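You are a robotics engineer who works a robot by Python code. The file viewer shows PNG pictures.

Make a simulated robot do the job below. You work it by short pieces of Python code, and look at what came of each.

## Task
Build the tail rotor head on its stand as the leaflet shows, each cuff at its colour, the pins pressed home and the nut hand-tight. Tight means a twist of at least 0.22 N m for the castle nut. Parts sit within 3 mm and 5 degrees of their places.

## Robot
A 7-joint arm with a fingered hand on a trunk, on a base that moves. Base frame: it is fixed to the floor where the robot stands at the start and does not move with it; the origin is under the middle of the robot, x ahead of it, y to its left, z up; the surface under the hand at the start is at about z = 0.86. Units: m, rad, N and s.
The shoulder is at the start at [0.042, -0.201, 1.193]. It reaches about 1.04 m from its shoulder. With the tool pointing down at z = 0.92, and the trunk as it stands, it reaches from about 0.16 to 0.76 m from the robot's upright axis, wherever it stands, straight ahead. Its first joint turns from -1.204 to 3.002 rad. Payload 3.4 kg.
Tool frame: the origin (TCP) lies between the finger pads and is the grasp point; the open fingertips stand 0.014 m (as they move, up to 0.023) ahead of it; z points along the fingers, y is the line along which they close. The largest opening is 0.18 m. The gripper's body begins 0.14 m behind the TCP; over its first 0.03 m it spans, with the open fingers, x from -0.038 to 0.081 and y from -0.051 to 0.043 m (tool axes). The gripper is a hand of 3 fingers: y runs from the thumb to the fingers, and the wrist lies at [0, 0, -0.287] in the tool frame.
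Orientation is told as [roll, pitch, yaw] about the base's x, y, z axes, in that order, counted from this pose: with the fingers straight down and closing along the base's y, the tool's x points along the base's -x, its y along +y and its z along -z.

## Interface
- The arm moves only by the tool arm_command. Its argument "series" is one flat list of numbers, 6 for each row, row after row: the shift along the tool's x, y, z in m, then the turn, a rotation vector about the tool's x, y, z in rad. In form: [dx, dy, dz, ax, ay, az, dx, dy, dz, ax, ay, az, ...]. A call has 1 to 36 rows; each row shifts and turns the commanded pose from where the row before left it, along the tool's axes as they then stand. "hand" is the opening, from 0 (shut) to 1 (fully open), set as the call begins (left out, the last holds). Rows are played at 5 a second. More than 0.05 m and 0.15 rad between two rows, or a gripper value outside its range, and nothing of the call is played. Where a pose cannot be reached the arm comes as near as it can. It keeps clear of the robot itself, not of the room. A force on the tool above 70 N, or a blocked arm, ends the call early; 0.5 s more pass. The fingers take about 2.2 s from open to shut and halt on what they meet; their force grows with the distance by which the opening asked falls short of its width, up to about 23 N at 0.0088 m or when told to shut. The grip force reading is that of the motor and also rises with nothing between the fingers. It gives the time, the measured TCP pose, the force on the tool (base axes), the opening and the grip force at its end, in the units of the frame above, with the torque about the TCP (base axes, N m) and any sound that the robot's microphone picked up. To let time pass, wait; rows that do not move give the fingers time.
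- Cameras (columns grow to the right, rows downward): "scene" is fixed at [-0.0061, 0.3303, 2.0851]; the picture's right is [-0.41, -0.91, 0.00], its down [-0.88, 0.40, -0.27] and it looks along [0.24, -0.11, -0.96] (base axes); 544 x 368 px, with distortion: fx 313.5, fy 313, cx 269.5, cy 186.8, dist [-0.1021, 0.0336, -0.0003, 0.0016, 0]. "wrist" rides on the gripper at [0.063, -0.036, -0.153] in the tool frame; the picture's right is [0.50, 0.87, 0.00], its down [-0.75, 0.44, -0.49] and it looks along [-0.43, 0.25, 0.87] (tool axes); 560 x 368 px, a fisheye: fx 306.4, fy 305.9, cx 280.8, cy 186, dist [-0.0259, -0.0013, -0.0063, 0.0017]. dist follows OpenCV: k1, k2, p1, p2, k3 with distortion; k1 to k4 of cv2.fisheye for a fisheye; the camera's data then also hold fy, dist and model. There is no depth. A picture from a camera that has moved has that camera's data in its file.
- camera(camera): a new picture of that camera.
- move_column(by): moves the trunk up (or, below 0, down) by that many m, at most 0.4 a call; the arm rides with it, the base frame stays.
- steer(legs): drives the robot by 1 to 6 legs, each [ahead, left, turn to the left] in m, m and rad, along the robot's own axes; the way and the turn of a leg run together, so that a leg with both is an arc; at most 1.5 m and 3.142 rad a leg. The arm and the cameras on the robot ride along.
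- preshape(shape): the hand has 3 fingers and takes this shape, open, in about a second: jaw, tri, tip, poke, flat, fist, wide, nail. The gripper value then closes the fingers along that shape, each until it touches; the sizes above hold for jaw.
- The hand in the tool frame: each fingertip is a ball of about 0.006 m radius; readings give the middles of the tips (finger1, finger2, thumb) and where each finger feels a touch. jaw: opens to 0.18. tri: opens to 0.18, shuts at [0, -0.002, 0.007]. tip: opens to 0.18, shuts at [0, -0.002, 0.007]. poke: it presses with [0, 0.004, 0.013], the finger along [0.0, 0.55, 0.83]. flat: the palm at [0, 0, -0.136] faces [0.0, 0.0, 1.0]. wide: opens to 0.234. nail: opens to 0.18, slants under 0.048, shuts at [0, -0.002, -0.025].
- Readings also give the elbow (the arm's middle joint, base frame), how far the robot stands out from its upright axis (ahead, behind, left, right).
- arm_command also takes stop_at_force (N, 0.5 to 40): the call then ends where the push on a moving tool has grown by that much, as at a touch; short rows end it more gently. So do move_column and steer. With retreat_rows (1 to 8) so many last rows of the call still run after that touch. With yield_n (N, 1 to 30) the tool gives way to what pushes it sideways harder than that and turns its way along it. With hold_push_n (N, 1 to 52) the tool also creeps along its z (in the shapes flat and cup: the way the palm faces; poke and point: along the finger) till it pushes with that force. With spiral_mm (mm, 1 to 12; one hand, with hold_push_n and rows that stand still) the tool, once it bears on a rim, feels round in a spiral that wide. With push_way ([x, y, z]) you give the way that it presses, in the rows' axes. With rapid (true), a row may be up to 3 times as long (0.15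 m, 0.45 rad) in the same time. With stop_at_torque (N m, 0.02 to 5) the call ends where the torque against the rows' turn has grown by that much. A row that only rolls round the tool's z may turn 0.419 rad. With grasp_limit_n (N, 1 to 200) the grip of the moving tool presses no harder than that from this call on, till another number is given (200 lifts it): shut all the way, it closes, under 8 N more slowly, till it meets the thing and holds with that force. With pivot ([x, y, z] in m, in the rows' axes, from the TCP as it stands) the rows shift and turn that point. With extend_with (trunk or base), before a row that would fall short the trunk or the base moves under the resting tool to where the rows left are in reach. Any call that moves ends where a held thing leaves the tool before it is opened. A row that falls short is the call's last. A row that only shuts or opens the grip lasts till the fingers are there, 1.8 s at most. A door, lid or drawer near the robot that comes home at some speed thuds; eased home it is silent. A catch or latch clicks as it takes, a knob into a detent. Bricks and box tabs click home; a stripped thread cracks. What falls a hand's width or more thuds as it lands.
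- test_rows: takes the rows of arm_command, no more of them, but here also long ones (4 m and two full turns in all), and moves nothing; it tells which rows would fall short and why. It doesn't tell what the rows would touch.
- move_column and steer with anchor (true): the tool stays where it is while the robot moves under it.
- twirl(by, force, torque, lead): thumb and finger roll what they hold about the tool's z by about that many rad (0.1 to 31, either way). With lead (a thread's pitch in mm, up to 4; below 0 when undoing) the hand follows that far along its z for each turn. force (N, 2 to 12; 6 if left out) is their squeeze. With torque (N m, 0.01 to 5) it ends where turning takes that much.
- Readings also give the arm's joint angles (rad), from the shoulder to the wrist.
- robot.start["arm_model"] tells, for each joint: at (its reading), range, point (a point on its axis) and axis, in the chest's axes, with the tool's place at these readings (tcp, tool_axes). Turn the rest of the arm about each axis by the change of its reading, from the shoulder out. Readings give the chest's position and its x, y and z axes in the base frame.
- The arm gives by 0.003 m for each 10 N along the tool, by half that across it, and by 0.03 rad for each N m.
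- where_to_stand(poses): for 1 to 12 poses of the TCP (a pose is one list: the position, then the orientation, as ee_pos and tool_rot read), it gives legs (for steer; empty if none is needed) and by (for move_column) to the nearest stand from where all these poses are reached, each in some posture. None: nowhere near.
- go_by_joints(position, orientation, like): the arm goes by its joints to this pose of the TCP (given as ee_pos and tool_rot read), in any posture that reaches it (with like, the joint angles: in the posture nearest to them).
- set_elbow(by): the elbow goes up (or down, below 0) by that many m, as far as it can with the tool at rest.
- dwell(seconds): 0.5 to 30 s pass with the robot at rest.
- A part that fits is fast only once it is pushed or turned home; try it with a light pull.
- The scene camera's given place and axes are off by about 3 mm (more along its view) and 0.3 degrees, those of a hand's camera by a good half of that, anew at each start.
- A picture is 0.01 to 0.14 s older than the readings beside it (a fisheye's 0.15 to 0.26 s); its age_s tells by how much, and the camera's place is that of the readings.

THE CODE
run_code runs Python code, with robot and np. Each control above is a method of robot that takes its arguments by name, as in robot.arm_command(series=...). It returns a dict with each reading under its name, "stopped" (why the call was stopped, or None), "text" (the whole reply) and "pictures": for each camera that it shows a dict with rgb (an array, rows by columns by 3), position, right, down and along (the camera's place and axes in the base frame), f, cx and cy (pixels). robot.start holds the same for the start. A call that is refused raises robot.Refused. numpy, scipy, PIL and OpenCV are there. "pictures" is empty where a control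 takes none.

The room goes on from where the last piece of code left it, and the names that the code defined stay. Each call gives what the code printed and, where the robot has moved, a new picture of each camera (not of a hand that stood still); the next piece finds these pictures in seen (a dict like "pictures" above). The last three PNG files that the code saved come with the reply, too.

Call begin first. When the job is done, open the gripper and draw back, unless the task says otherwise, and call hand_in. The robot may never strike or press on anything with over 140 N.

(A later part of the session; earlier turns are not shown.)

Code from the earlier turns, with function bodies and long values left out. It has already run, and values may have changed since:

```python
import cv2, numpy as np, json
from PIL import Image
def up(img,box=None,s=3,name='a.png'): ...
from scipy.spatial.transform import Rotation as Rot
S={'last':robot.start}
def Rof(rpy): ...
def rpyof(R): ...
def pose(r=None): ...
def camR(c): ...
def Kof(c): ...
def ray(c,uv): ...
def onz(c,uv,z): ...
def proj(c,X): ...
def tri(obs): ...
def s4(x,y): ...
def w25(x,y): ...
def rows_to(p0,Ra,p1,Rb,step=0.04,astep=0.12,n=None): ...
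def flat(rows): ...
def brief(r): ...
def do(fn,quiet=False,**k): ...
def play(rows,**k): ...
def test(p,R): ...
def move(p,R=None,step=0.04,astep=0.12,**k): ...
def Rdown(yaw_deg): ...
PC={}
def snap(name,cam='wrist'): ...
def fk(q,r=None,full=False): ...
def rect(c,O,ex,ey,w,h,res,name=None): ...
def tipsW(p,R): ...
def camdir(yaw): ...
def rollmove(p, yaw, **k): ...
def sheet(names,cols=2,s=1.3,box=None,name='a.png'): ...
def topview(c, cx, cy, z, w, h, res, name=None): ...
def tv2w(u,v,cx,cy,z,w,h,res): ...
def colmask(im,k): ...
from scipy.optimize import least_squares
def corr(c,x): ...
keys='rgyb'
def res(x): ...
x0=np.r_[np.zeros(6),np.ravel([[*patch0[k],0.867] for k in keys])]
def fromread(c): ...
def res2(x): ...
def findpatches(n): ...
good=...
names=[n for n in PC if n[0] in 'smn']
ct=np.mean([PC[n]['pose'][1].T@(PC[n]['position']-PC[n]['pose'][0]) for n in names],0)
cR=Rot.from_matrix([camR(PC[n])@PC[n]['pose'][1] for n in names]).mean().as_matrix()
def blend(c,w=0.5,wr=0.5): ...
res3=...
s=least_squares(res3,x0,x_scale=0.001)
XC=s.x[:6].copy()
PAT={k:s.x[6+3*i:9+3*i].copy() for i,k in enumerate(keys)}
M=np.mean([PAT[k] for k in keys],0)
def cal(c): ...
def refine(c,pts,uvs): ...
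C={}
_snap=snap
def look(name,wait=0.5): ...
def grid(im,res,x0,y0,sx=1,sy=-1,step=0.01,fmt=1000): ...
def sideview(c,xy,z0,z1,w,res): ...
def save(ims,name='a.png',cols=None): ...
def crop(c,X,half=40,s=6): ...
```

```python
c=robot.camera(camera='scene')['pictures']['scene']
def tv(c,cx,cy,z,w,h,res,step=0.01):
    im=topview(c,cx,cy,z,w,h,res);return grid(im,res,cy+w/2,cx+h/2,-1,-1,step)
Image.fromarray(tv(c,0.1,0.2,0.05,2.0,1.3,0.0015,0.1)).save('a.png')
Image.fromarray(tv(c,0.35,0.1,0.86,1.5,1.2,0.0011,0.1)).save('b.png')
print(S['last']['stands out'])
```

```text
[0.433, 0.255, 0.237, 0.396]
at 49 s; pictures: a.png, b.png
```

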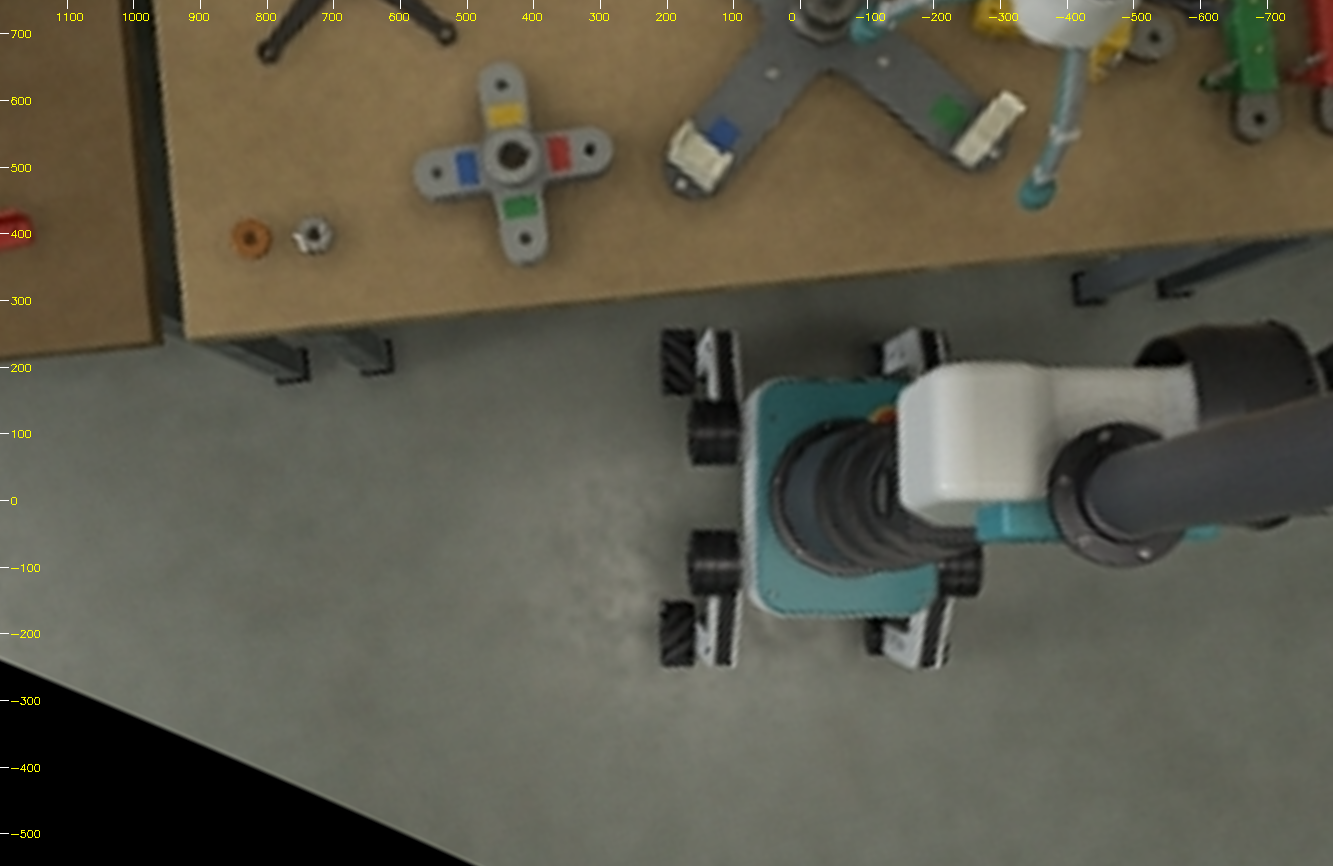

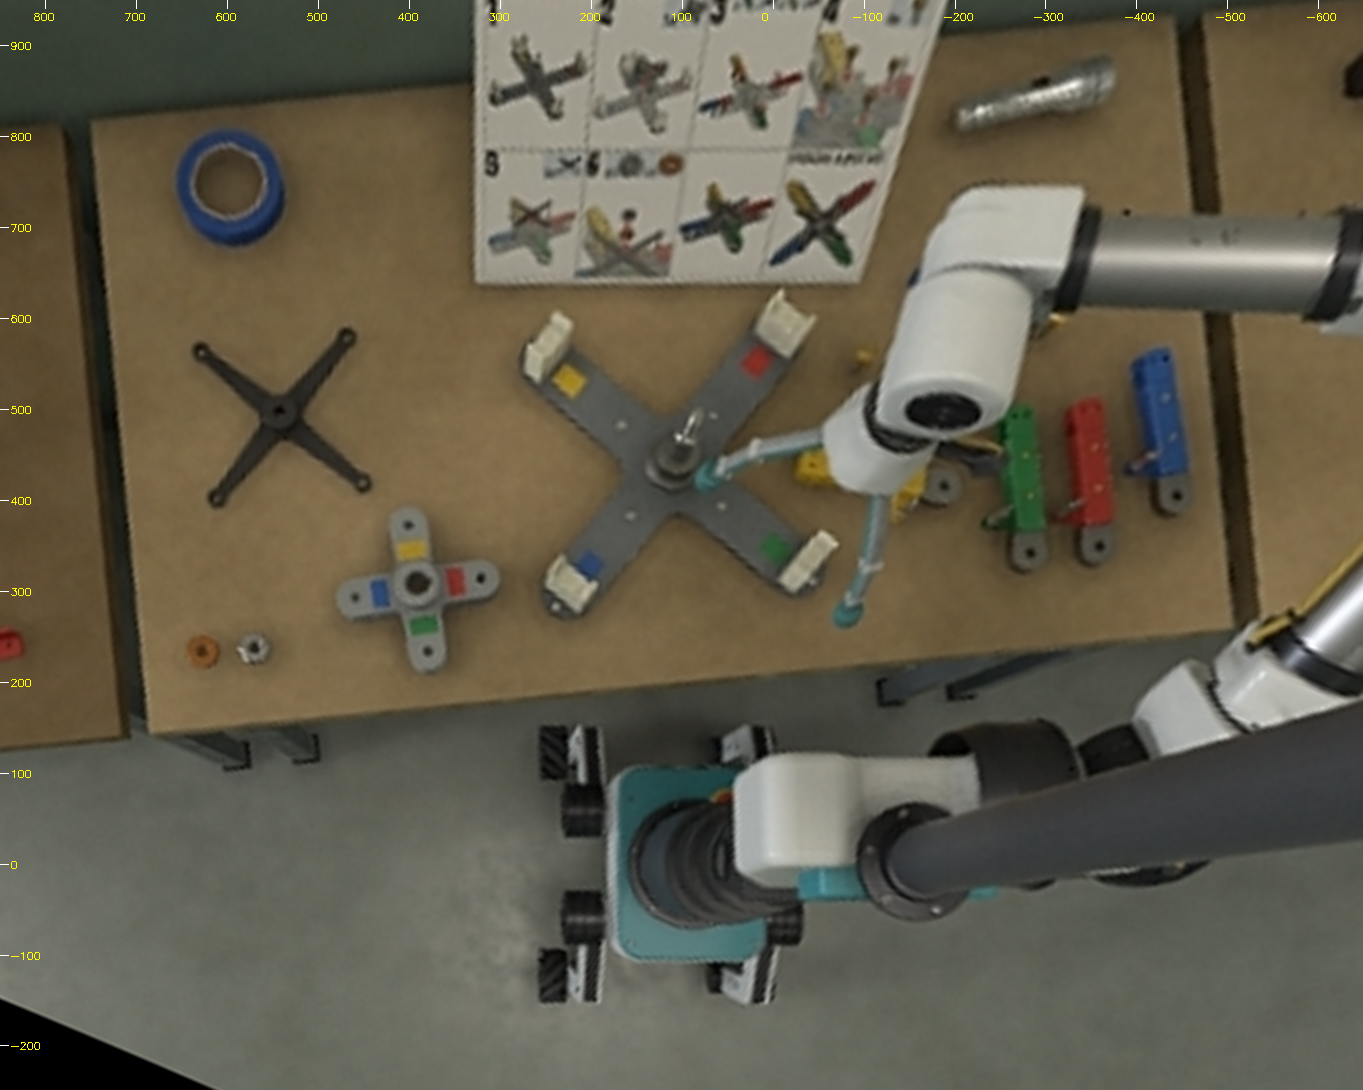

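```python
Z=[0]*6
def hand(h,n=1,**k): return do('arm_command',series=Z*n,hand=h,**k)
ims=[]
FT={}
for shp in ['jaw','tri','tip','nail']:
    r=do('preshape',shape=shp,quiet=True)
    for h in (0.6,0.35,0.2,0.1,0.0):
        r=hand(h,2,quiet=True);r=do('dwell',seconds=0.5,quiet=True)
        print(shp,h,r['grip_width'],r['fingertips'],r['gripper_force'])
        if h in(0.2,0.0):
            c=look('h_%s_%s'%(shp,h),0);im=c['rgb'].copy();p,R=pose()
            for t in r['fingertips']: cv2.circle(im,tuple(np.round(proj(c,p+R@np.array(t))).astype(int).tolist()),2,(255,0,0),-1)
            ims.append(im)
hand(1,quiet=True)
sheet(ims,2,1.1)
```

```text
jaw 0.6 0.1099 [[0.0519, 0.03, 0.008], [-0.0518, 0.0309, 0.0076], [0.0004, -0.0596, 0.0082]] 0.1
jaw 0.35 0.0627 [[0.0324, 0.0194, 0.0077], [-0.0333, 0.0196, 0.0076], [-0.0003, -0.0384, 0.0076]] 0.1
jaw 0.2 0.0364 [[0.0205, 0.0115, 0.0066], [-0.0212, 0.0121, 0.0075], [-0.0002, -0.0238, 0.0065]] 0.1
jaw 0.1 0.0173 [[0.013, 0.007, 0.0075], [-0.0133, 0.0066, 0.0082], [-0.0004, -0.0151, 0.0068]] 0.1
jaw 0.0 0.0001 [[0.0045, 0.004, 0.007], [-0.0039, 0.0033, 0.0079], [0.0, -0.0018, 0.0056]] 23.0
tri 0.6 0.1082 [[0.0517, 0.0298, 0.0073], [-0.0526, 0.0301, 0.0078], [0.0007, -0.0601, 0.0057]] 0.0
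tri 0.35 0.0637 [[0.0329, 0.0188, 0.0075], [-0.0324, 0.0189, 0.0071], [-0.0004, -0.0379, 0.0075]] 0.1
tri 0.2 0.0356 [[0.021, 0.0119, 0.0074], [-0.0214, 0.0123, 0.0073], [-0.0001, -0.0245, 0.0077]] 0.0
tri 0.1 0.018 [[0.013, 0.0084, 0.0075], [-0.0139, 0.0075, 0.0075], [-0.0004, -0.015, 0.0073]] 0.0
tri 0.0 0.0 [[0.0033, 0.0029, 0.0071], [-0.004, 0.0037, 0.0072], [0.0001, -0.0019, 0.0061]] 23.1
tip 0.6 0.109 [[0.0525, 0.0301, 0.0076], [-0.0524, 0.0306, 0.0086], [-0.0003, -0.0595, 0.0068]] 0.1
tip 0.35 0.0633 [[0.0333, 0.0187, 0.0074], [-0.0333, 0.0183, 0.007], [0.0005, -0.0384, 0.0071]] 0.1
tip 0.2 0.0362 [[0.0209, 0.0118, 0.007], [-0.0202, 0.0115, 0.0069], [-0.0006, -0.024, 0.0074]] 0.1
tip 0.1 0.0185 [[0.0126, 0.0072, 0.0072], [-0.0134, 0.0064, 0.0073], [-0.0002, -0.0153, 0.0072]] 0.0
tip 0.0 0.0 [[0.0045, 0.0038, 0.0076], [-0.0026, 0.0028, 0.0078], [0.0002, -0.0029, 0.0057]] 22.7
nail 0.6 0.1078 [[0.0522, 0.0297, 0.0076], [-0.0522, 0.03, 0.0068], [-0.0003, -0.0602, 0.007]] 0.1
nail 0.35 0.0629 [[0.033, 0.0192, -0.0053], [-0.0325, 0.0195, -0.0047], [0.0003, -0.0375, -0.0048]] 0.0
nail 0.2 0.0367 [[0.0213, 0.0131, -0.0235], [-0.0211, 0.0115, -0.0251], [0.0006, -0.0246, -0.0236]] 0.0
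nail 0.1 0.0181 [[0.0128, 0.0083, -0.0245], [-0.0129, 0.0079, -0.0251], [-0.0002, -0.0158, -0.0251]] 0.0
nail 0.0 0.0 [[0.0044, 0.003, -0.0261], [-0.0047, 0.0026, -0.0265], [-0.0003, -0.0033, -0.0266]] 23.3
at 94 s; pictures: scene, wrist, a.png
```

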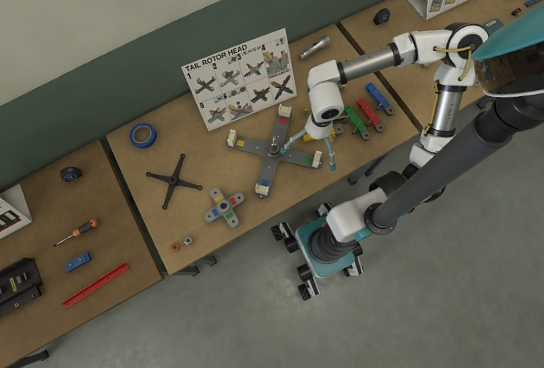

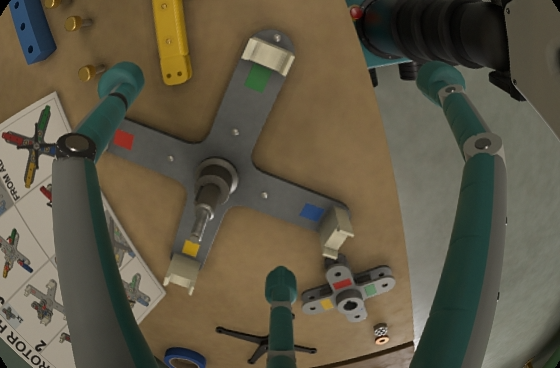

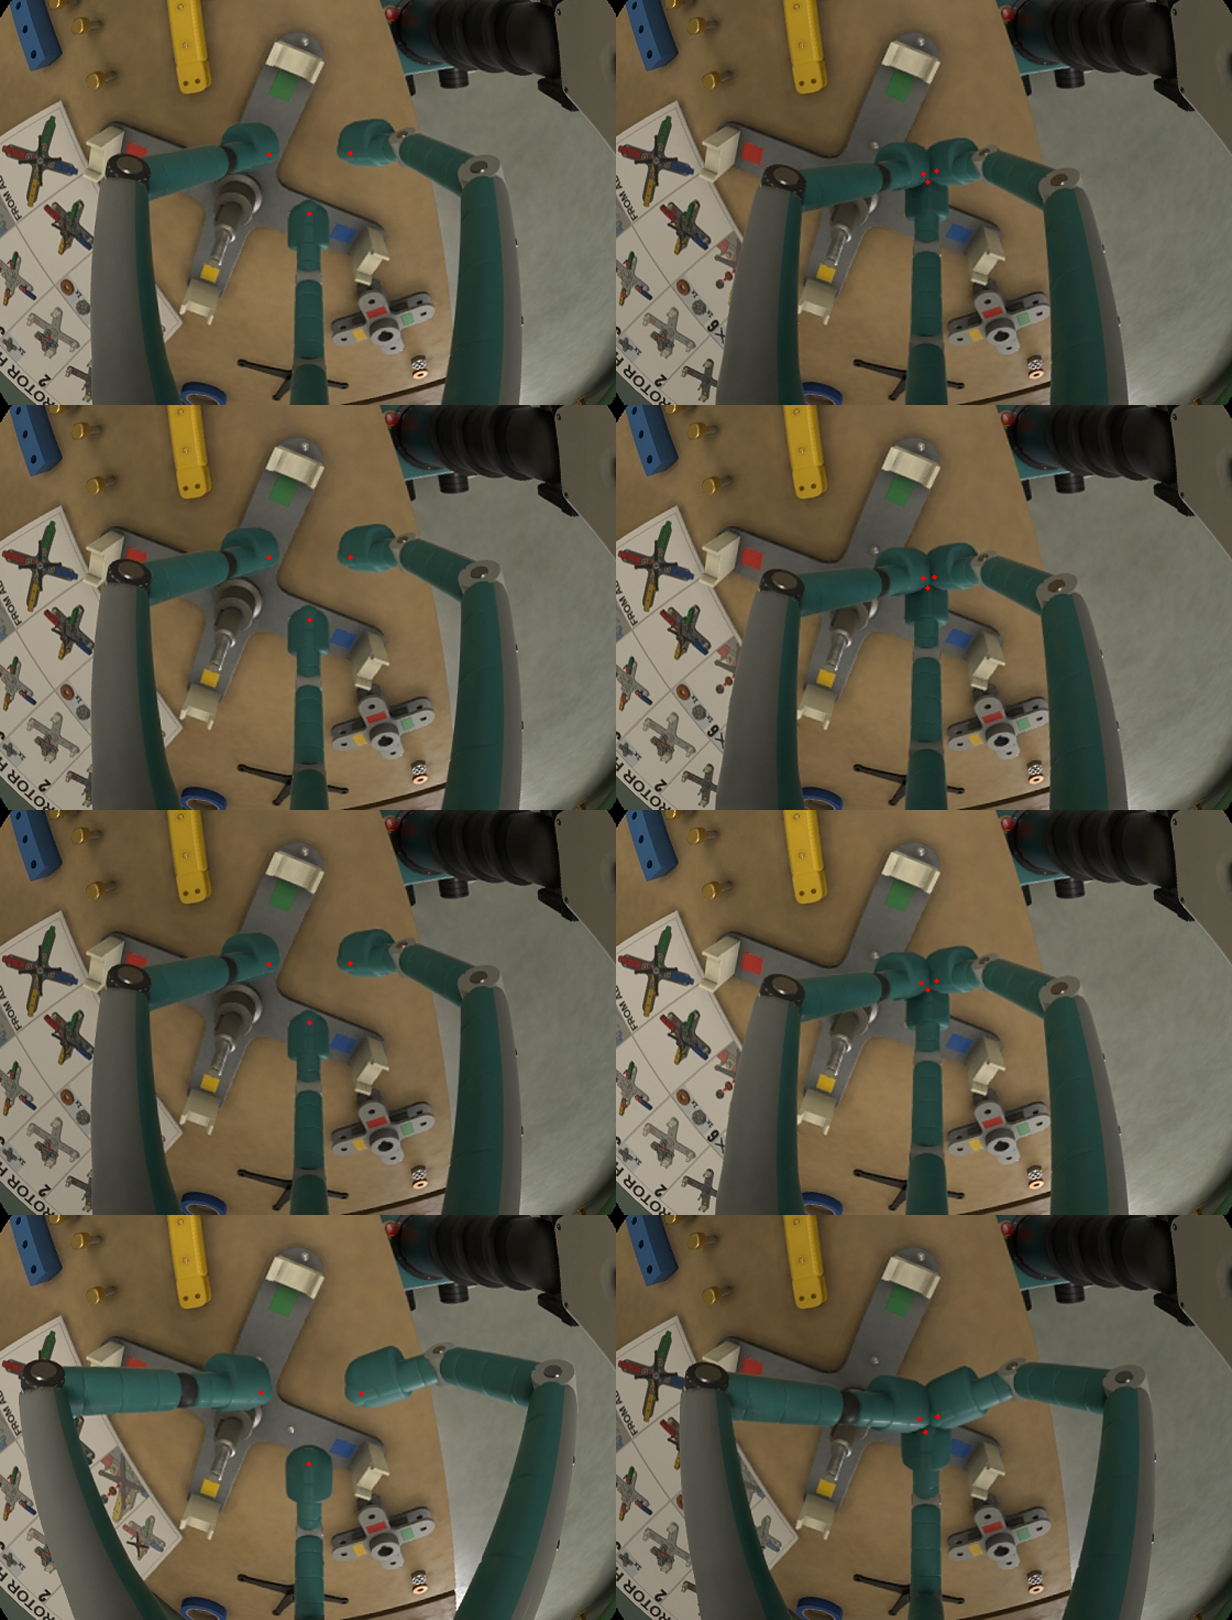

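```python
do('preshape',shape='tri',quiet=True)
r=do('steer',legs=[[-0.1,0,0],[0,0.33,0]]);print(r['robot x, y, heading'])
hub=np.array([0.293,0.388])
for yaw in (45,135,225):
    xy=hub-0.01*camdir(yaw)
    r=rollmove([*xy,0.99],yaw);print(r['joint angles'])
    look('hub%d'%yaw)
sheet(['hub45','hub135','hub225'],2,1.3)
```

```text
t 98.7 pos [0.2227, 0.371, 1.0792] rot [-0.009, 0.013, 0.793] F [-0.3, 0.4, 0.6] T [-0.03, -0.01, -0.02] w 0.1796 gf 0.1 stop None
[-0.0935, 0.3339, 0.007]
t 99.9 pos [0.2915, 0.3538, 0.9907] rot [0.015, -0.014, 0.788] F [0.5, 0.1, 0.5] T [0.08, 0.03, 0.01] w 0.1796 gf 0.0 stop None
   | joints allow a turn about the tool's z of: [1.222, -5.236]
[2.349, 0.316, -2.133, 1.951, -0.995, 1.1, 2.086]
t 104.0 pos [0.301, 0.3735, 0.9889] rot [-0.005, -0.014, 2.354] F [-0.8, -0.6, -0.2] T [0.05, -0.01, 0.01] w 0.1796 gf 0.0 stop None
   | joints allow a turn about the tool's z of: [2.967, -3.665]
[2.126, 0.358, -1.899, 1.881, -1.168, 1.3, 0.618]
t 108.1 pos [0.2952, 0.3925, 0.9908] rot [0.004, 0.002, -2.36] F [-0.1, 0.4, 0.4] T [-0.01, -0.02, 0.0] w 0.1796 gf 0.1 stop None
   | joints allow a turn about the tool's z of: [4.538, -2.094]
[2.0, 0.325, -1.737, 1.861, -1.264, 1.435, -0.86]
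at 109 s; pictures: scene, wrist, a.png
```

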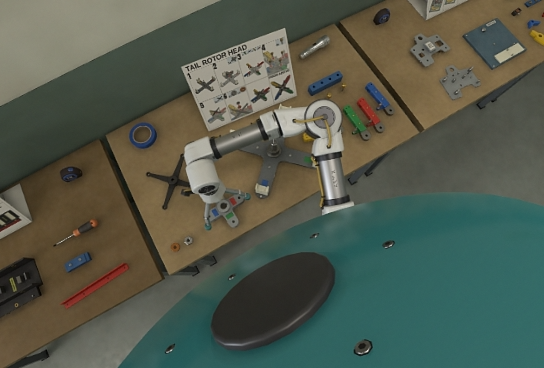

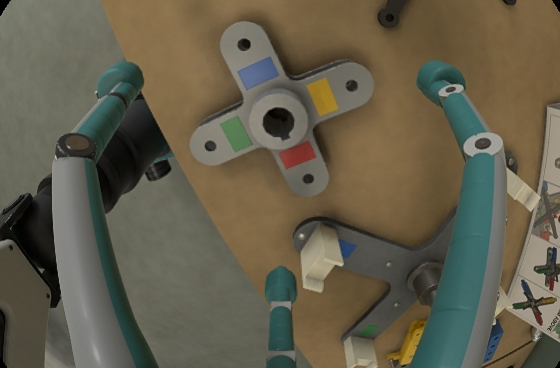

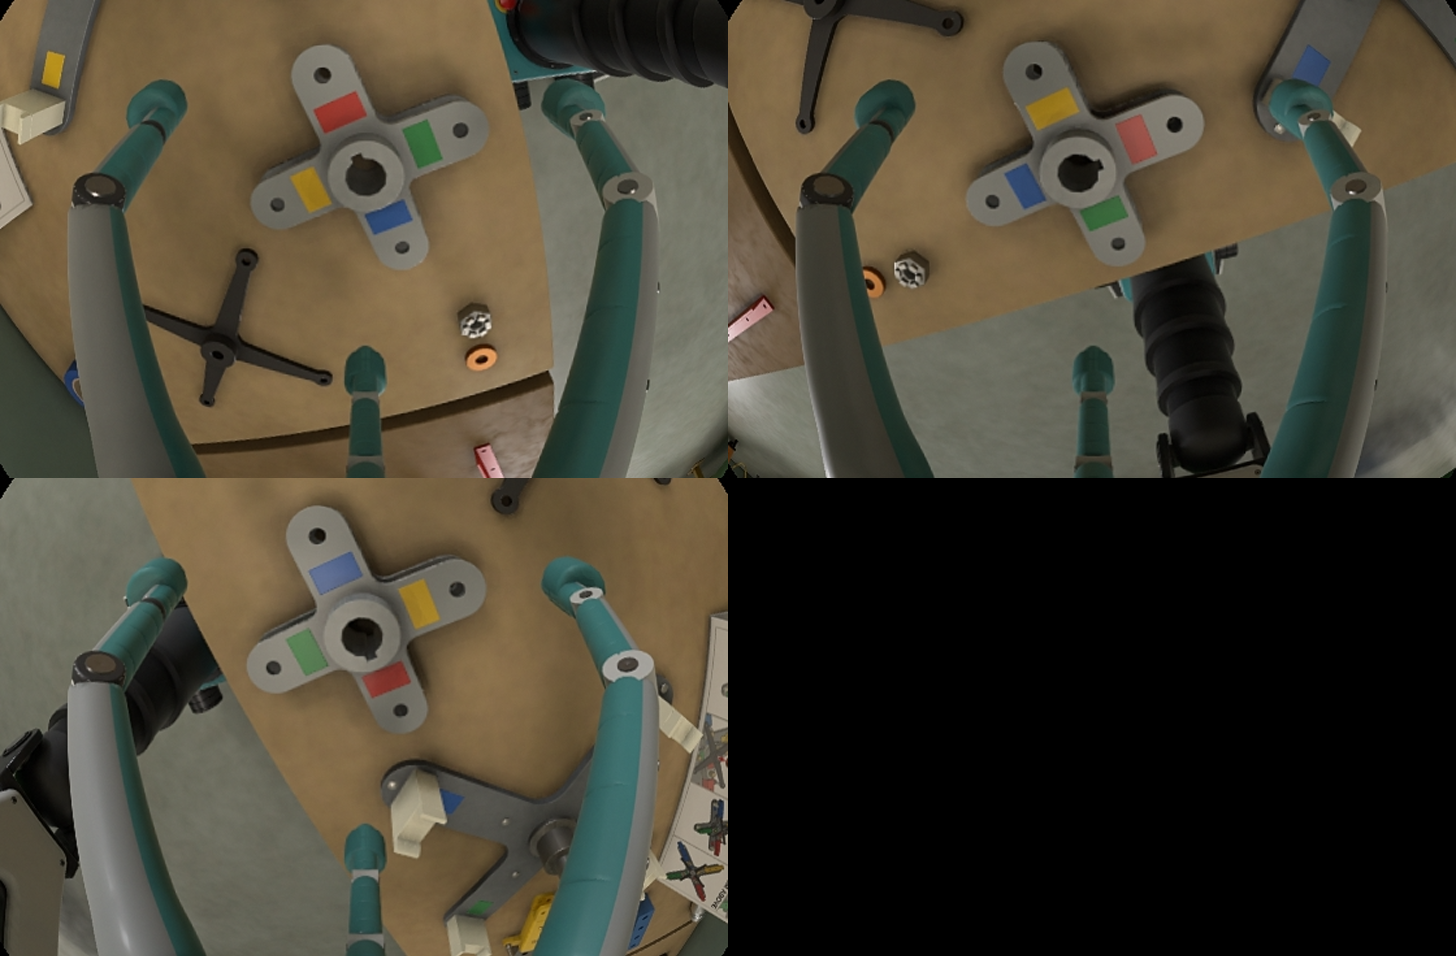

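```python
def settle(t=0.5): return do('dwell',seconds=t,quiet=True)
for n in ['hub45','hub135','hub225']:
    c=PC[n];p,R=c['pose'];print(n,p,R.T@(c['position']-p))
r=settle(1);brief(r)
look('hub225b')
rollmove([0.32,0.47,0.96],225,quiet=True);settle(1);look('hubs1')
rollmove([0.40,0.42,0.97],160,quiet=True);settle(1);look('hubs2')
save([tv(C[n],0.293,0.388,0.897,0.2,0.2,0.0004) for n in ['hub45','hub135','hub225b','hubs1','hubs2']],'a.png',3)
save([sideview(C[n],hub,0.83,0.95,0.2,0.0003) for n in ['hubs1','hubs2','n8','s45']],'b.png',2)
```

```text
hub45 [0.2901 0.379  0.9911] [ 0.0633 -0.0387 -0.1523]
hub135 [0.3025 0.3782 0.9888] [ 0.0631 -0.0345 -0.1534]
hub225 [0.2953 0.3923 0.9907] [ 0.0633 -0.036  -0.153 ]
t 109.6 pos [0.2953, 0.3924, 0.9907] rot [0.004, 0.0, -2.36] F [-0.7, -0.3, -0.3] T [-0.01, 0.01, -0.01] w 0.1796 gf 0.0 stop None
   | mean force: [-0.11, -0.11, -0.1]
at 117 s; pictures: scene, wrist, a.png, b.png
```

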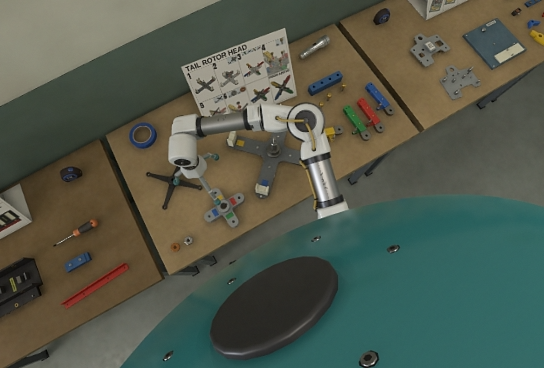

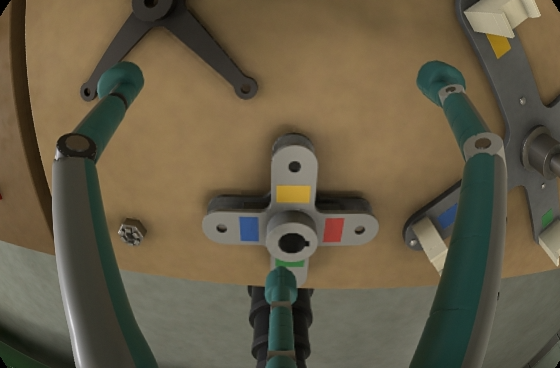

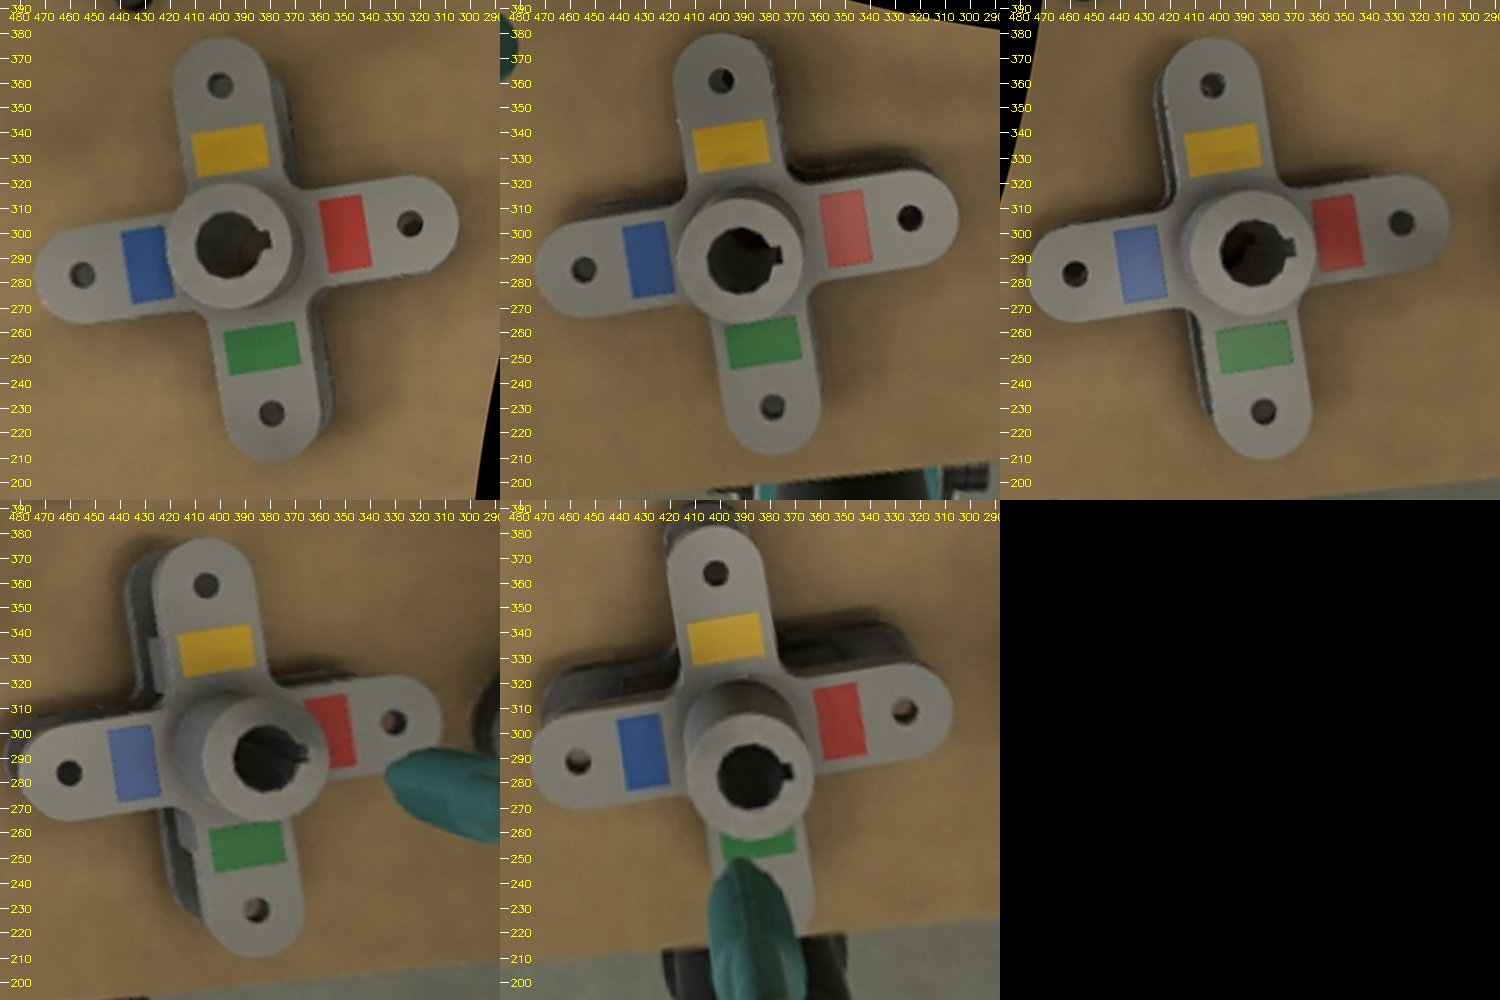

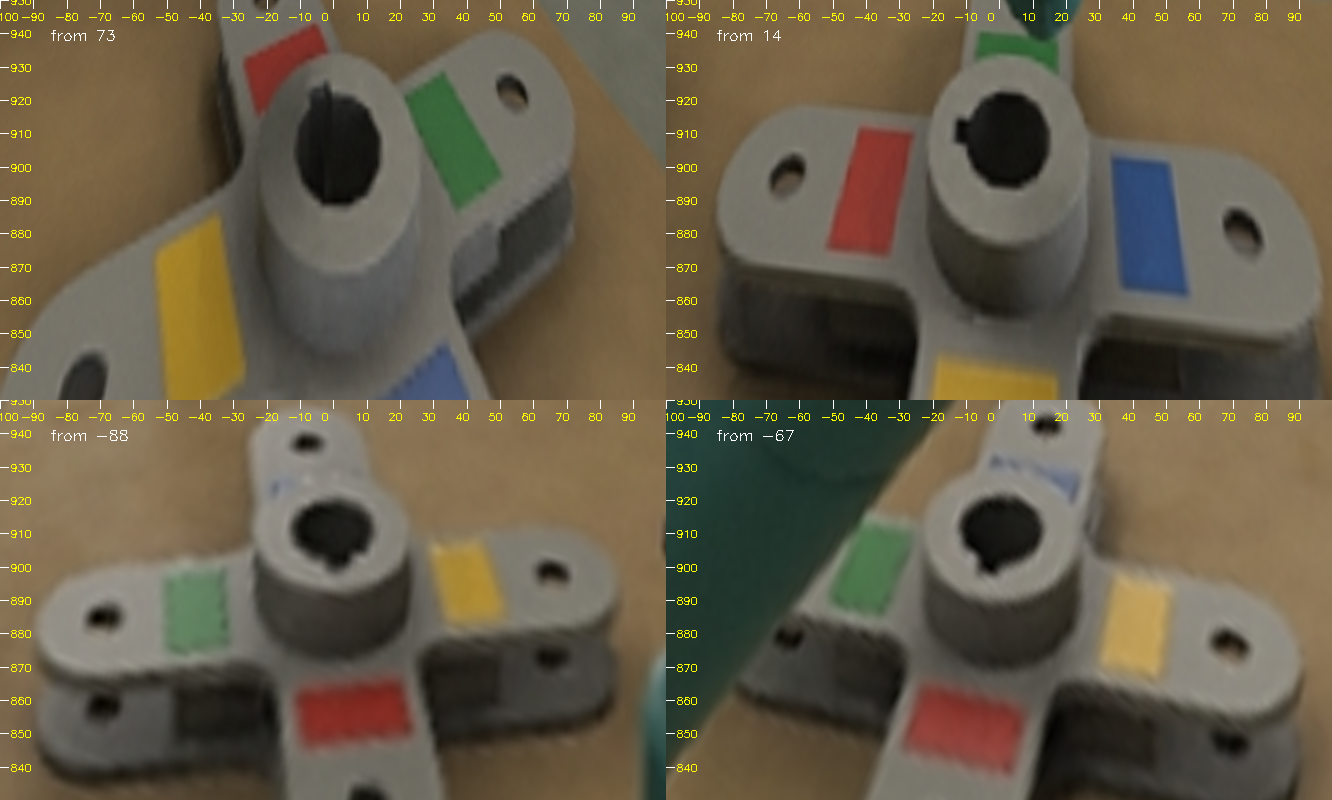

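```python
def blob(c,X,fn,size=0.05,res=0.0002,plo=40,phi=92,show=None):
    a=(X[0],X[1],X[2],size,size,res)
    im=topview(c,*a);m=cv2.GaussianBlur(fn(im).astype(np.float32),(0,0),1.0);n=im.shape[0]
    lo=np.percentile(m,plo);hi=np.percentile(m,phi)
    mk=(m>(lo+hi)/2).astype(np.uint8)
    nl,lab,st,ce=cv2.connectedComponentsWithStats(mk)
    if nl<2: return None
    d=np.hypot(*(ce[1:]-n/2).T)+1e3*(st[1:,4]<0.01*n*n);i=1+np.argmin(d)
    cn=max(cv2.findContours((lab==i).astype(np.uint8),cv2.RETR_EXTERNAL,cv2.CHAIN_APPROX_NONE)[0],key=len)
    mo=cv2.moments(cn);u,v=mo['m10']/mo['m00'],mo['m01']/mo['m00']
    if show is not None:
        im=im.copy();cv2.drawContours(im,[cn],-1,(255,255,255),1);show.append(im)
    Xn=tv2w(u,v,*a)
    return Xn,proj(c,Xn),mo['m00']*(res*1e3)**2
def cm(k):
    def f(im):
        x=im.astype(float);r,g,b=x[...,0],x[...,1],x[...,2]
        return {'r':r-g,'g':g-r,'y':(r+g)/2-b,'b':b-r,'dark':-x.mean(2),'light':x.mean(2)}[k]
    return f
ANG={'r':0,'y':90,'b':180,'g':270}
def u2(a): a=np.radians(a);return np.array([np.cos(a),np.sin(a),0])
h0=np.array([0.2925,0.3895,0.891]);sh=[];HP={};HH={}
for k in 'rybg':
    o=[];o2=[]
    for n in ['hub45','hub135','hub225b','hubs1','hubs2']:
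        b=blob(C[n],h0+0.041*u2(-81+ANG[k]),cm(k),0.04,plo=30,phi=85,show=sh)
        if b and 500<b[2]<700:o.append((C[n],b[1]))
        b2=blob(C[n],h0+0.068*u2(-81+ANG[k]),cm('dark'),0.022,plo=40,phi=93)
        o2.append((C[n],b2[1]))
        print(k,n,b[0],round(b[2]),b2[0],round(b2[2]))
    HP[k]=tri(o);HH[k]=tri(o2);print(HP[k],HH[k][0])
save(sh,'a.png',5)
```

```text
r hub45 [0.3002 0.351  0.891 ] 526 [0.3043 0.3244 0.891 ] 85
r hub135 [0.2998 0.3496 0.891 ] 530 [0.3042 0.3232 0.891 ] 83
r hub225b [0.2995 0.3504 0.891 ] 520 [0.3036 0.3243 0.891 ] 83
r hubs1 [0.3008 0.349  0.891 ] 385 [0.3031 0.3245 0.891 ] 78
r hubs2 [0.2999 0.3498 0.891 ] 526 [0.3037 0.323  0.891 ] 77
(array([0.3   , 0.3503, 0.8914]), [array([ 0. , -0.8]), array([-0.7,  0.2]), array([0.5, 0.2]), array([-0.4,  0.2])]) [0.3038 0.3238 0.8908]
y hub45 [0.3345 0.398  0.891 ] 522 [0.3611 0.4023 0.891 ] 87
y hub135 [0.3339 0.3965 0.891 ] 517 [0.3604 0.4006 0.891 ] 83
y hub225b [0.3337 0.3973 0.891 ] 524 [0.3601 0.4017 0.891 ] 79
y hubs1 [0.3332 0.3976 0.891 ] 521 [0.3595 0.402  0.891 ] 84
y hubs2 [0.3342 0.3967 0.891 ] 523 [0.3609 0.401  0.891 ] 84
(array([0.3338, 0.3971, 0.8909]), [array([ 0.4, -1. ]), array([-0.7,  0.2]), array([0.2, 0.1]), array([0.9, 0.2]), array([-0.6,  0.2])]) [0.3603 0.4014 0.8907]
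b hub45 [0.2874 0.4323 0.891 ] 518 [0.2834 0.4588 0.891 ] 87
b hub135 [0.2871 0.4306 0.891 ] 522 [0.283  0.4569 0.891 ] 84
b hub225b [0.2869 0.4314 0.891 ] 530 [0.2828 0.458  0.891 ] 82
b hubs1 [0.2864 0.4317 0.891 ] 526 [0.2823 0.4583 0.891 ] 82
b hubs2 [0.2875 0.431  0.891 ] 517 [0.2825 0.4577 0.891 ] 65
(array([0.287 , 0.4314, 0.8909]), [array([ 0.2, -1. ]), array([-0.8,  0.3]), array([0.1, 0. ]), array([0.8, 0.1]), array([-0.5,  0.3])]) [0.2828 0.4579 0.8912]
g hub45 [0.2532 0.3853 0.891 ] 521 [0.2265 0.3811 0.891 ] 86
g hub135 [0.253  0.3837 0.891 ] 519 [0.2267 0.3796 0.891 ] 85
g hub225b [0.2527 0.3846 0.891 ] 530 [0.2263 0.3807 0.891 ] 86
g hubs1 [0.2523 0.3852 0.891 ] 511 [0.2258 0.3808 0.891 ] 77
g hubs2 [0.2444 0.3861 0.891 ] 498 [0.2261 0.3823 0.891 ] 157
(array([0.2527, 0.3847, 0.8908]), [array([ 0.4, -0.8]), array([-0.9,  0.4]), array([ 0.1, -0.1]), array([0.7, 0.2])]) [0.2262 0.3809 0.8909]
at 117 s; pictures: a.png
```

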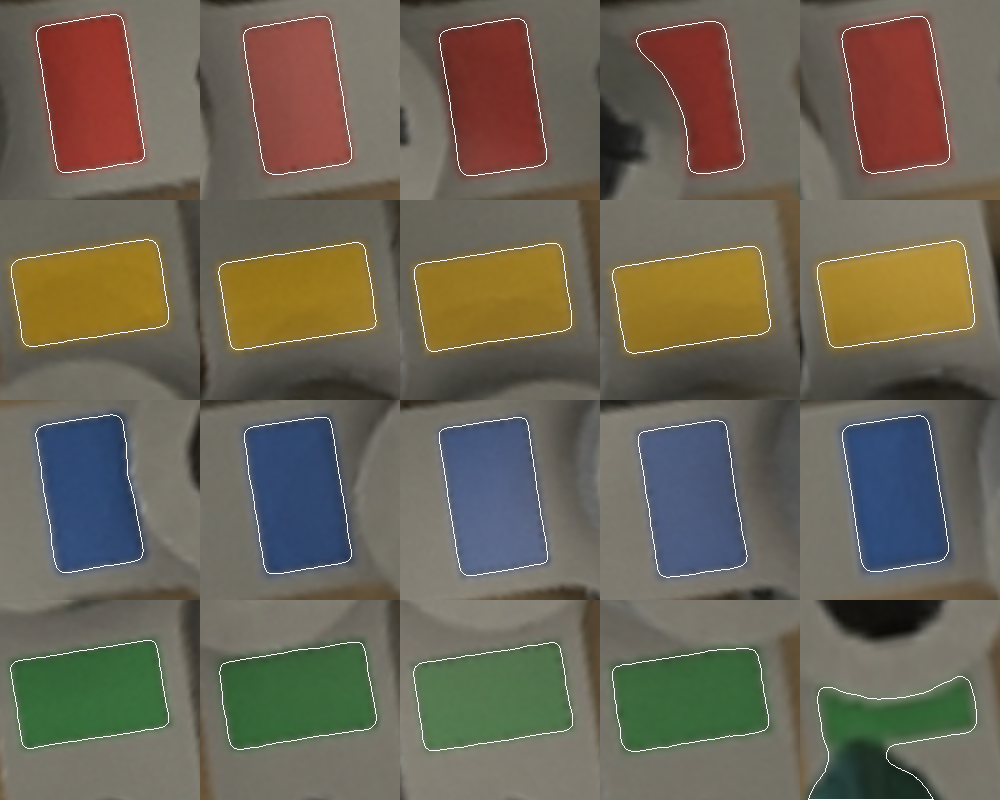

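```python
_c0={'position':ct.copy(),'right':cR[0],'down':cR[1],'along':cR[2]};_c1=corr(_c0,XC);CT=_c1['position'];CR=camR(_c1)
def tcp(c):
    R=camR(c).T@CR;return c['position']-R@CT,R
def yawof(R): return np.degrees(rpyof(R)[2])
def nudge(d=(0,0,0),rv=(0,0,0),n=None,tail=0,R=None,step=0.04,**k):
    # shift and turn given in base axes
    if R is None: R=pose()[1]
    rows=rows_to(np.zeros(3),R,np.array(d,float),Rot.from_rotvec(rv).as_matrix()@R,step=step,n=n)
    return play(rows+[np.zeros(6)]*tail,**k)
def goto(p,yaw=None,R=None,fine=True,quiet=True,**k):
    if R is None: R=Rdown(yaw)
    r=move(p,R,astep=0.145,quiet=True,**k)
    if r['stopped']: raise RuntimeError(r['stopped'])
    settle(0.6)
    if fine:
        p1,R1=tcp(look('_',0));e=np.array(p)-p1;rv=Rot.from_matrix(R@R1.T).as_rotvec()
        if np.linalg.norm(e)>0.0008 or np.linalg.norm(rv)>0.004:
            if np.linalg.norm(e)>0.012: raise RuntimeError('far off %s'%e)
            nudge(e,rv,quiet=True);settle(0.6)
    if not quiet: brief(S['last'])
hubc=np.array([0.2933,0.3909])
goto([*hubc,0.99],144,fine=False)
hand(0.33,quiet=True)
goto([*hubc,0.935],144,quiet=False)
c=look('g0');print(tcp(c)[0])
r=nudge([0,0,-0.035],n=14,stop_at_force=2.5)
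c=look('g1');print(tcp(c)[0]);brief(S['last'])
sheet(['g0','g1'],2,1.4)
```

```text
t 123.2 pos [0.2931, 0.392, 0.9356] rot [0.002, 0.0, 2.511] F [0.2, 1.4, -0.1] T [0.01, 0.0, 0.0] w 0.0587 gf 0.0 stop None
   | mean force: [0.27, -0.11, -0.06]
[0.2928 0.3904 0.9353]
t 127.0 pos [0.2917, 0.3923, 0.9061] rot [0.002, 0.0, 2.511] F [0.2, -0.5, -0.3] T [0.02, -0.02, -0.01] w 0.0592 gf 0.1 stop stopped in row 14: the force on the tool changed by as much as was asked; the commanded pose now lies on the row's line, as far along as the tool got
   | joints allow a turn about the tool's z of: [2.793, -3.491]
   | stopped in row 14: the force on the tool changed by as much as was asked; the commanded pose now lies on the row's line, as far along as the tool got
[0.2927 0.3921 0.9065]
t 127.5 pos [0.2922, 0.3926, 0.9063] rot [0.002, 0.0, 2.511] F [0.4, -1.0, 0.2] T [-0.02, -0.01, 0.03] w 0.0596 gf 0.1 stop None
   | mean force: [0.16, 0.2, 0.26]
at 127 s; pictures: scene, wrist, a.png
```

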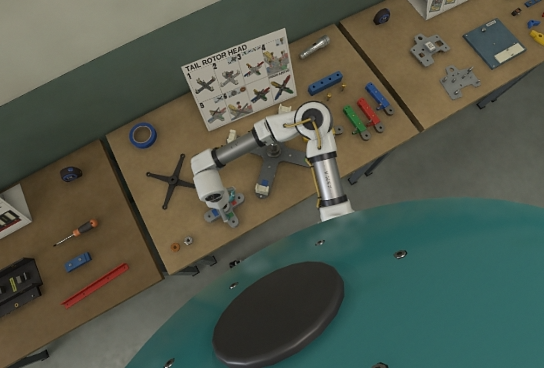

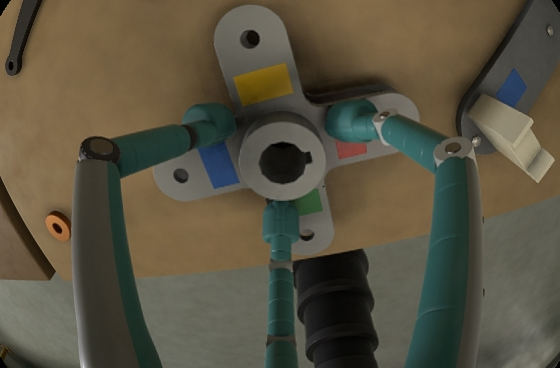

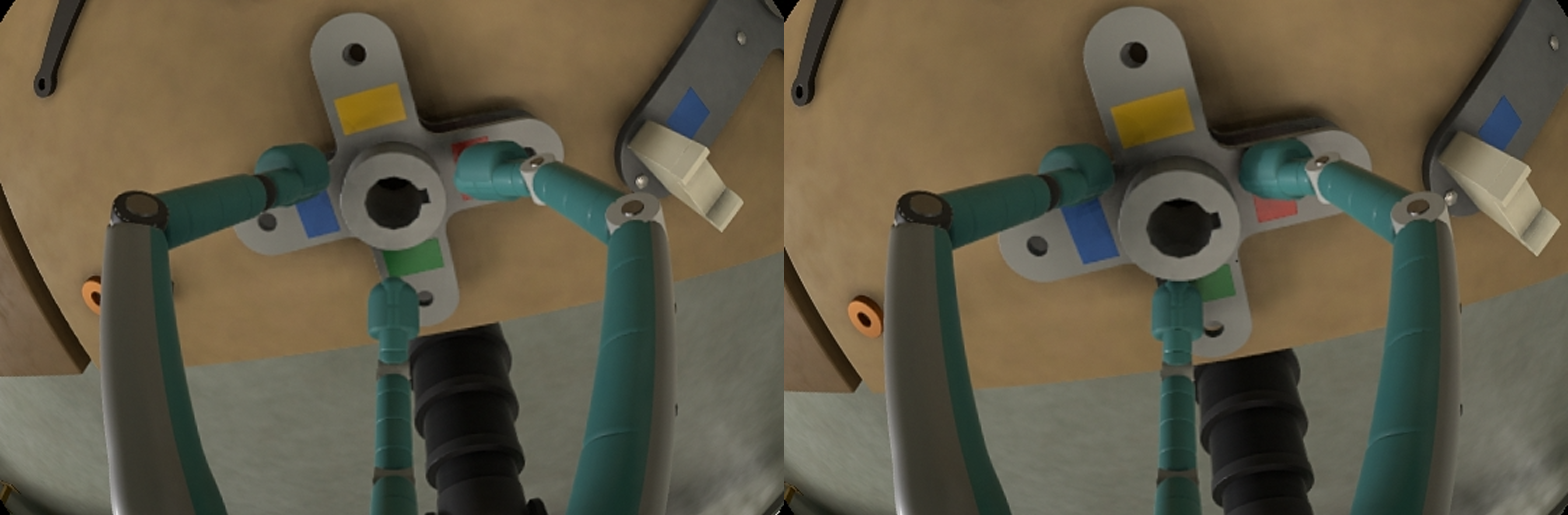

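```python
nudge([0.0005,-0.001,0.001],quiet=True)
r=hand(0,3);print(r['fingertips'])
r=settle(1);brief(r);look('g2',0)
r=nudge([0,0,0.03],n=5);r=settle(1);brief(r);print(r['fingertips']);look('g3',0)
sheet(['g2','g3'],2,1.4)
```

```text
t 129.6 pos [0.2939, 0.3911, 0.9062] rot [0.004, 0.001, 2.511] F [1.5, 0.8, -0.3] T [-0.04, 0.0, 0.01] w 0.0444 gf 23.1 stop None
   | mean force: [0.29, 0.5, -0.08]
   | touch: [[0.0209, 0.013, 0.0067], [-0.0207, 0.0119, 0.0058], [0.0009, -0.0232, 0.0064]]
   | joints allow a turn about the tool's z of: [2.967, -3.491]
[[0.0238, 0.0157, 0.0059], [-0.0232, 0.0136, 0.0054], [-0.0006, -0.0257, 0.0064]]
t 130.6 pos [0.2939, 0.3911, 0.9062] rot [0.004, 0.001, 2.511] F [0.6, 1.0, 0.7] T [-0.04, 0.05, -0.01] w 0.0442 gf 22.7 stop None
   | mean force: [0.81, 1.4, 0.14]
   | touch: [[0.0202, 0.0126, 0.0072], [-0.0209, 0.0123, 0.0062], [0.0001, -0.0233, 0.0054]]
t 132.1 pos [0.2937, 0.391, 0.9374] rot [0.002, 0.0, 2.511] F [-0.2, -0.6, -6.5] T [0.01, 0.02, 0.0] w 0.0442 gf 22.7 stop None
   | touch: [[0.0207, 0.0131, 0.0068], [-0.0212, 0.0116, 0.0071], [0.0009, -0.0221, 0.0068]]
   | joints allow a turn about the tool's z of: [2.967, -3.491]
t 133.1 pos [0.2937, 0.3912, 0.9375] rot [0.002, 0.0, 2.511] F [0.0, -0.1, -6.6] T [0.01, 0.0, 0.0] w 0.0442 gf 22.9 stop None
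   | mean force: [-0.04, 0.29, -6.89]
   | touch: [[0.021, 0.0129, 0.0071], [-0.0211, 0.0116, 0.0059], [0.0008, -0.0223, 0.0059]]
[[0.0238, 0.0157, 0.0059], [-0.0234, 0.0137, 0.007], [-0.0001, -0.0247, 0.0056]]
at 133 s; pictures: scene, wrist, a.png
```

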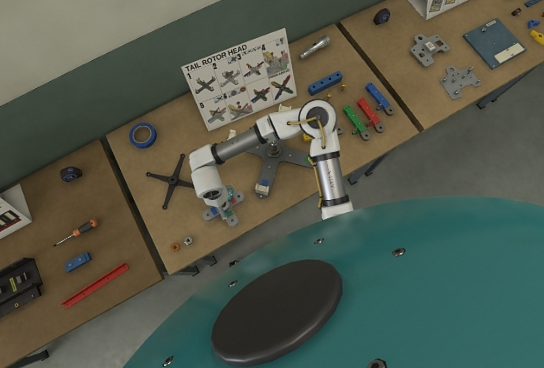

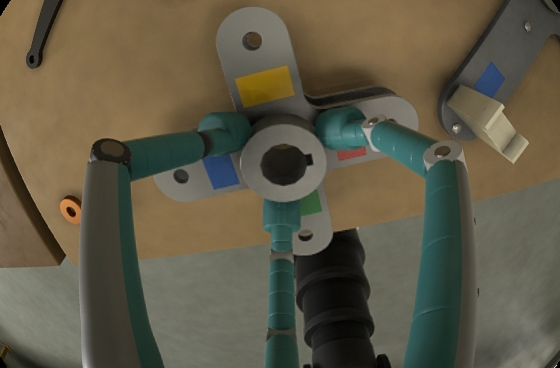

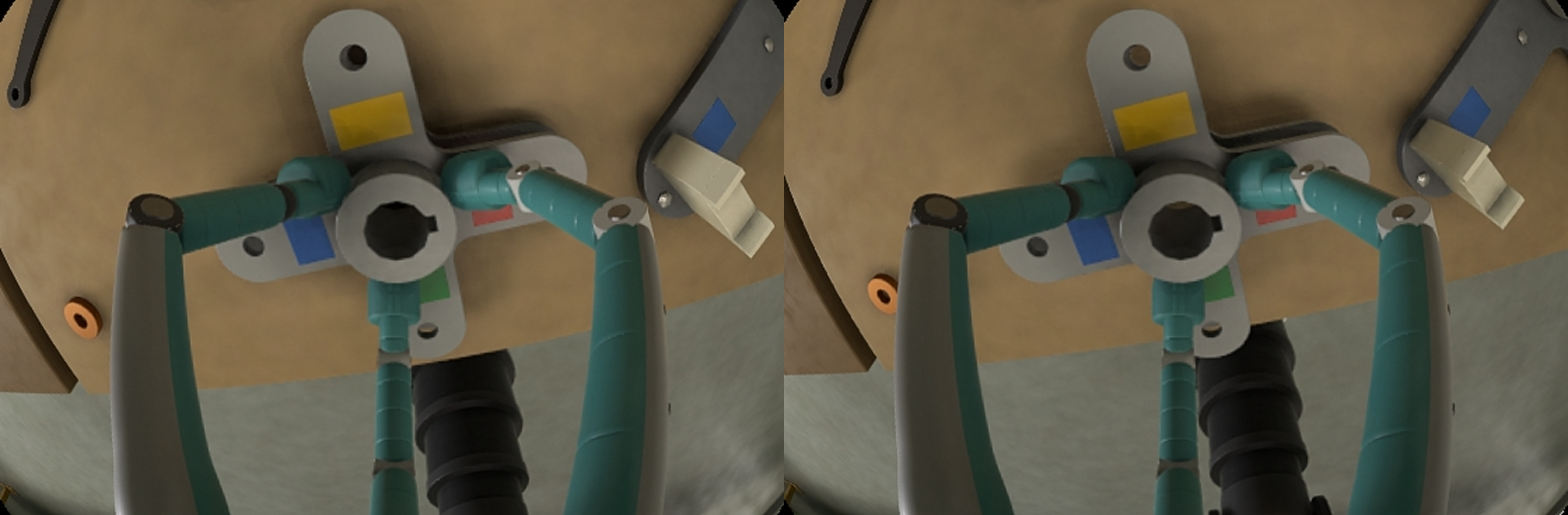

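```python
def hubfit(c,cen,ang,ks='ybg',pk='y',show=None,freez=True):
    pts=[];uv=[]
    for k in ks:
        b=blob(c,cen+0.068*u2(ang+ANG[k]),cm('dark'),0.02,plo=40,phi=90,show=show)
        pts.append((0.068,ANG[k]));uv.append(b[1])
    for k in pk:
        b=blob(c,cen+0.041*u2(ang+ANG[k]),cm(k),0.04,res=0.0004,plo=30,phi=85,show=show);pts.append((0.041,ANG[k]));uv.append(b[1])
    def f(x): return np.r_[(proj(c,np.array([x[:3]+r*u2(x[3]+a) for r,a in pts]))-uv).ravel(),(x[2]-cen[2])*(100 if freez else 1e4)]
    s=least_squares(f,np.r_[cen,ang],x_scale=[.001,.001,.001,1]);return s.x,s.fun
c=C['g3'];p,R=tcp(c);sh=[]
x,f=hubfit(c,p+[0,0,-0.0155],-81,show=sh);print(x,f,R.T@(x[:3]-p),x[3]-yawof(R))
HUBT=R.T@(x[:3]-p);HUBA=x[3]-yawof(R)
goto([*hubc,1.085],144,fine=False,step=0.02)
SA=-39.17
yw=SA-HUBA;print(yw)
goto([*M[:2],1.08],yw,step=0.02,quiet=False)
c=look('g4')
save(sh,'b.png');up(c['rgb'],None,2.5,'a.png')
```

```text
[  0.293    0.3891   0.9211 -82.038 ] [ 0.152  -0.3075 -0.2265  0.0472  0.1338 -0.2941 -0.0865  0.4954 -0.0937] [0.0001 0.0008 0.0164] -225.89345072526407
186.72345072526406
t 142.3 pos [0.4345, 0.1145, 1.0807] rot [-0.003, -0.01, -3.02] F [-0.6, -0.3, -7.3] T [0.03, -0.01, 0.0] w 0.0435 gf 23.2 stop None
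   | mean force: [-0.16, -0.08, -6.94]
   | touch: [[0.0213, 0.0121, 0.0054], [-0.0206, 0.0109, 0.0072], [0.001, -0.0242, 0.0072]]
at 143 s; pictures: scene, wrist, b.png, a.png
```

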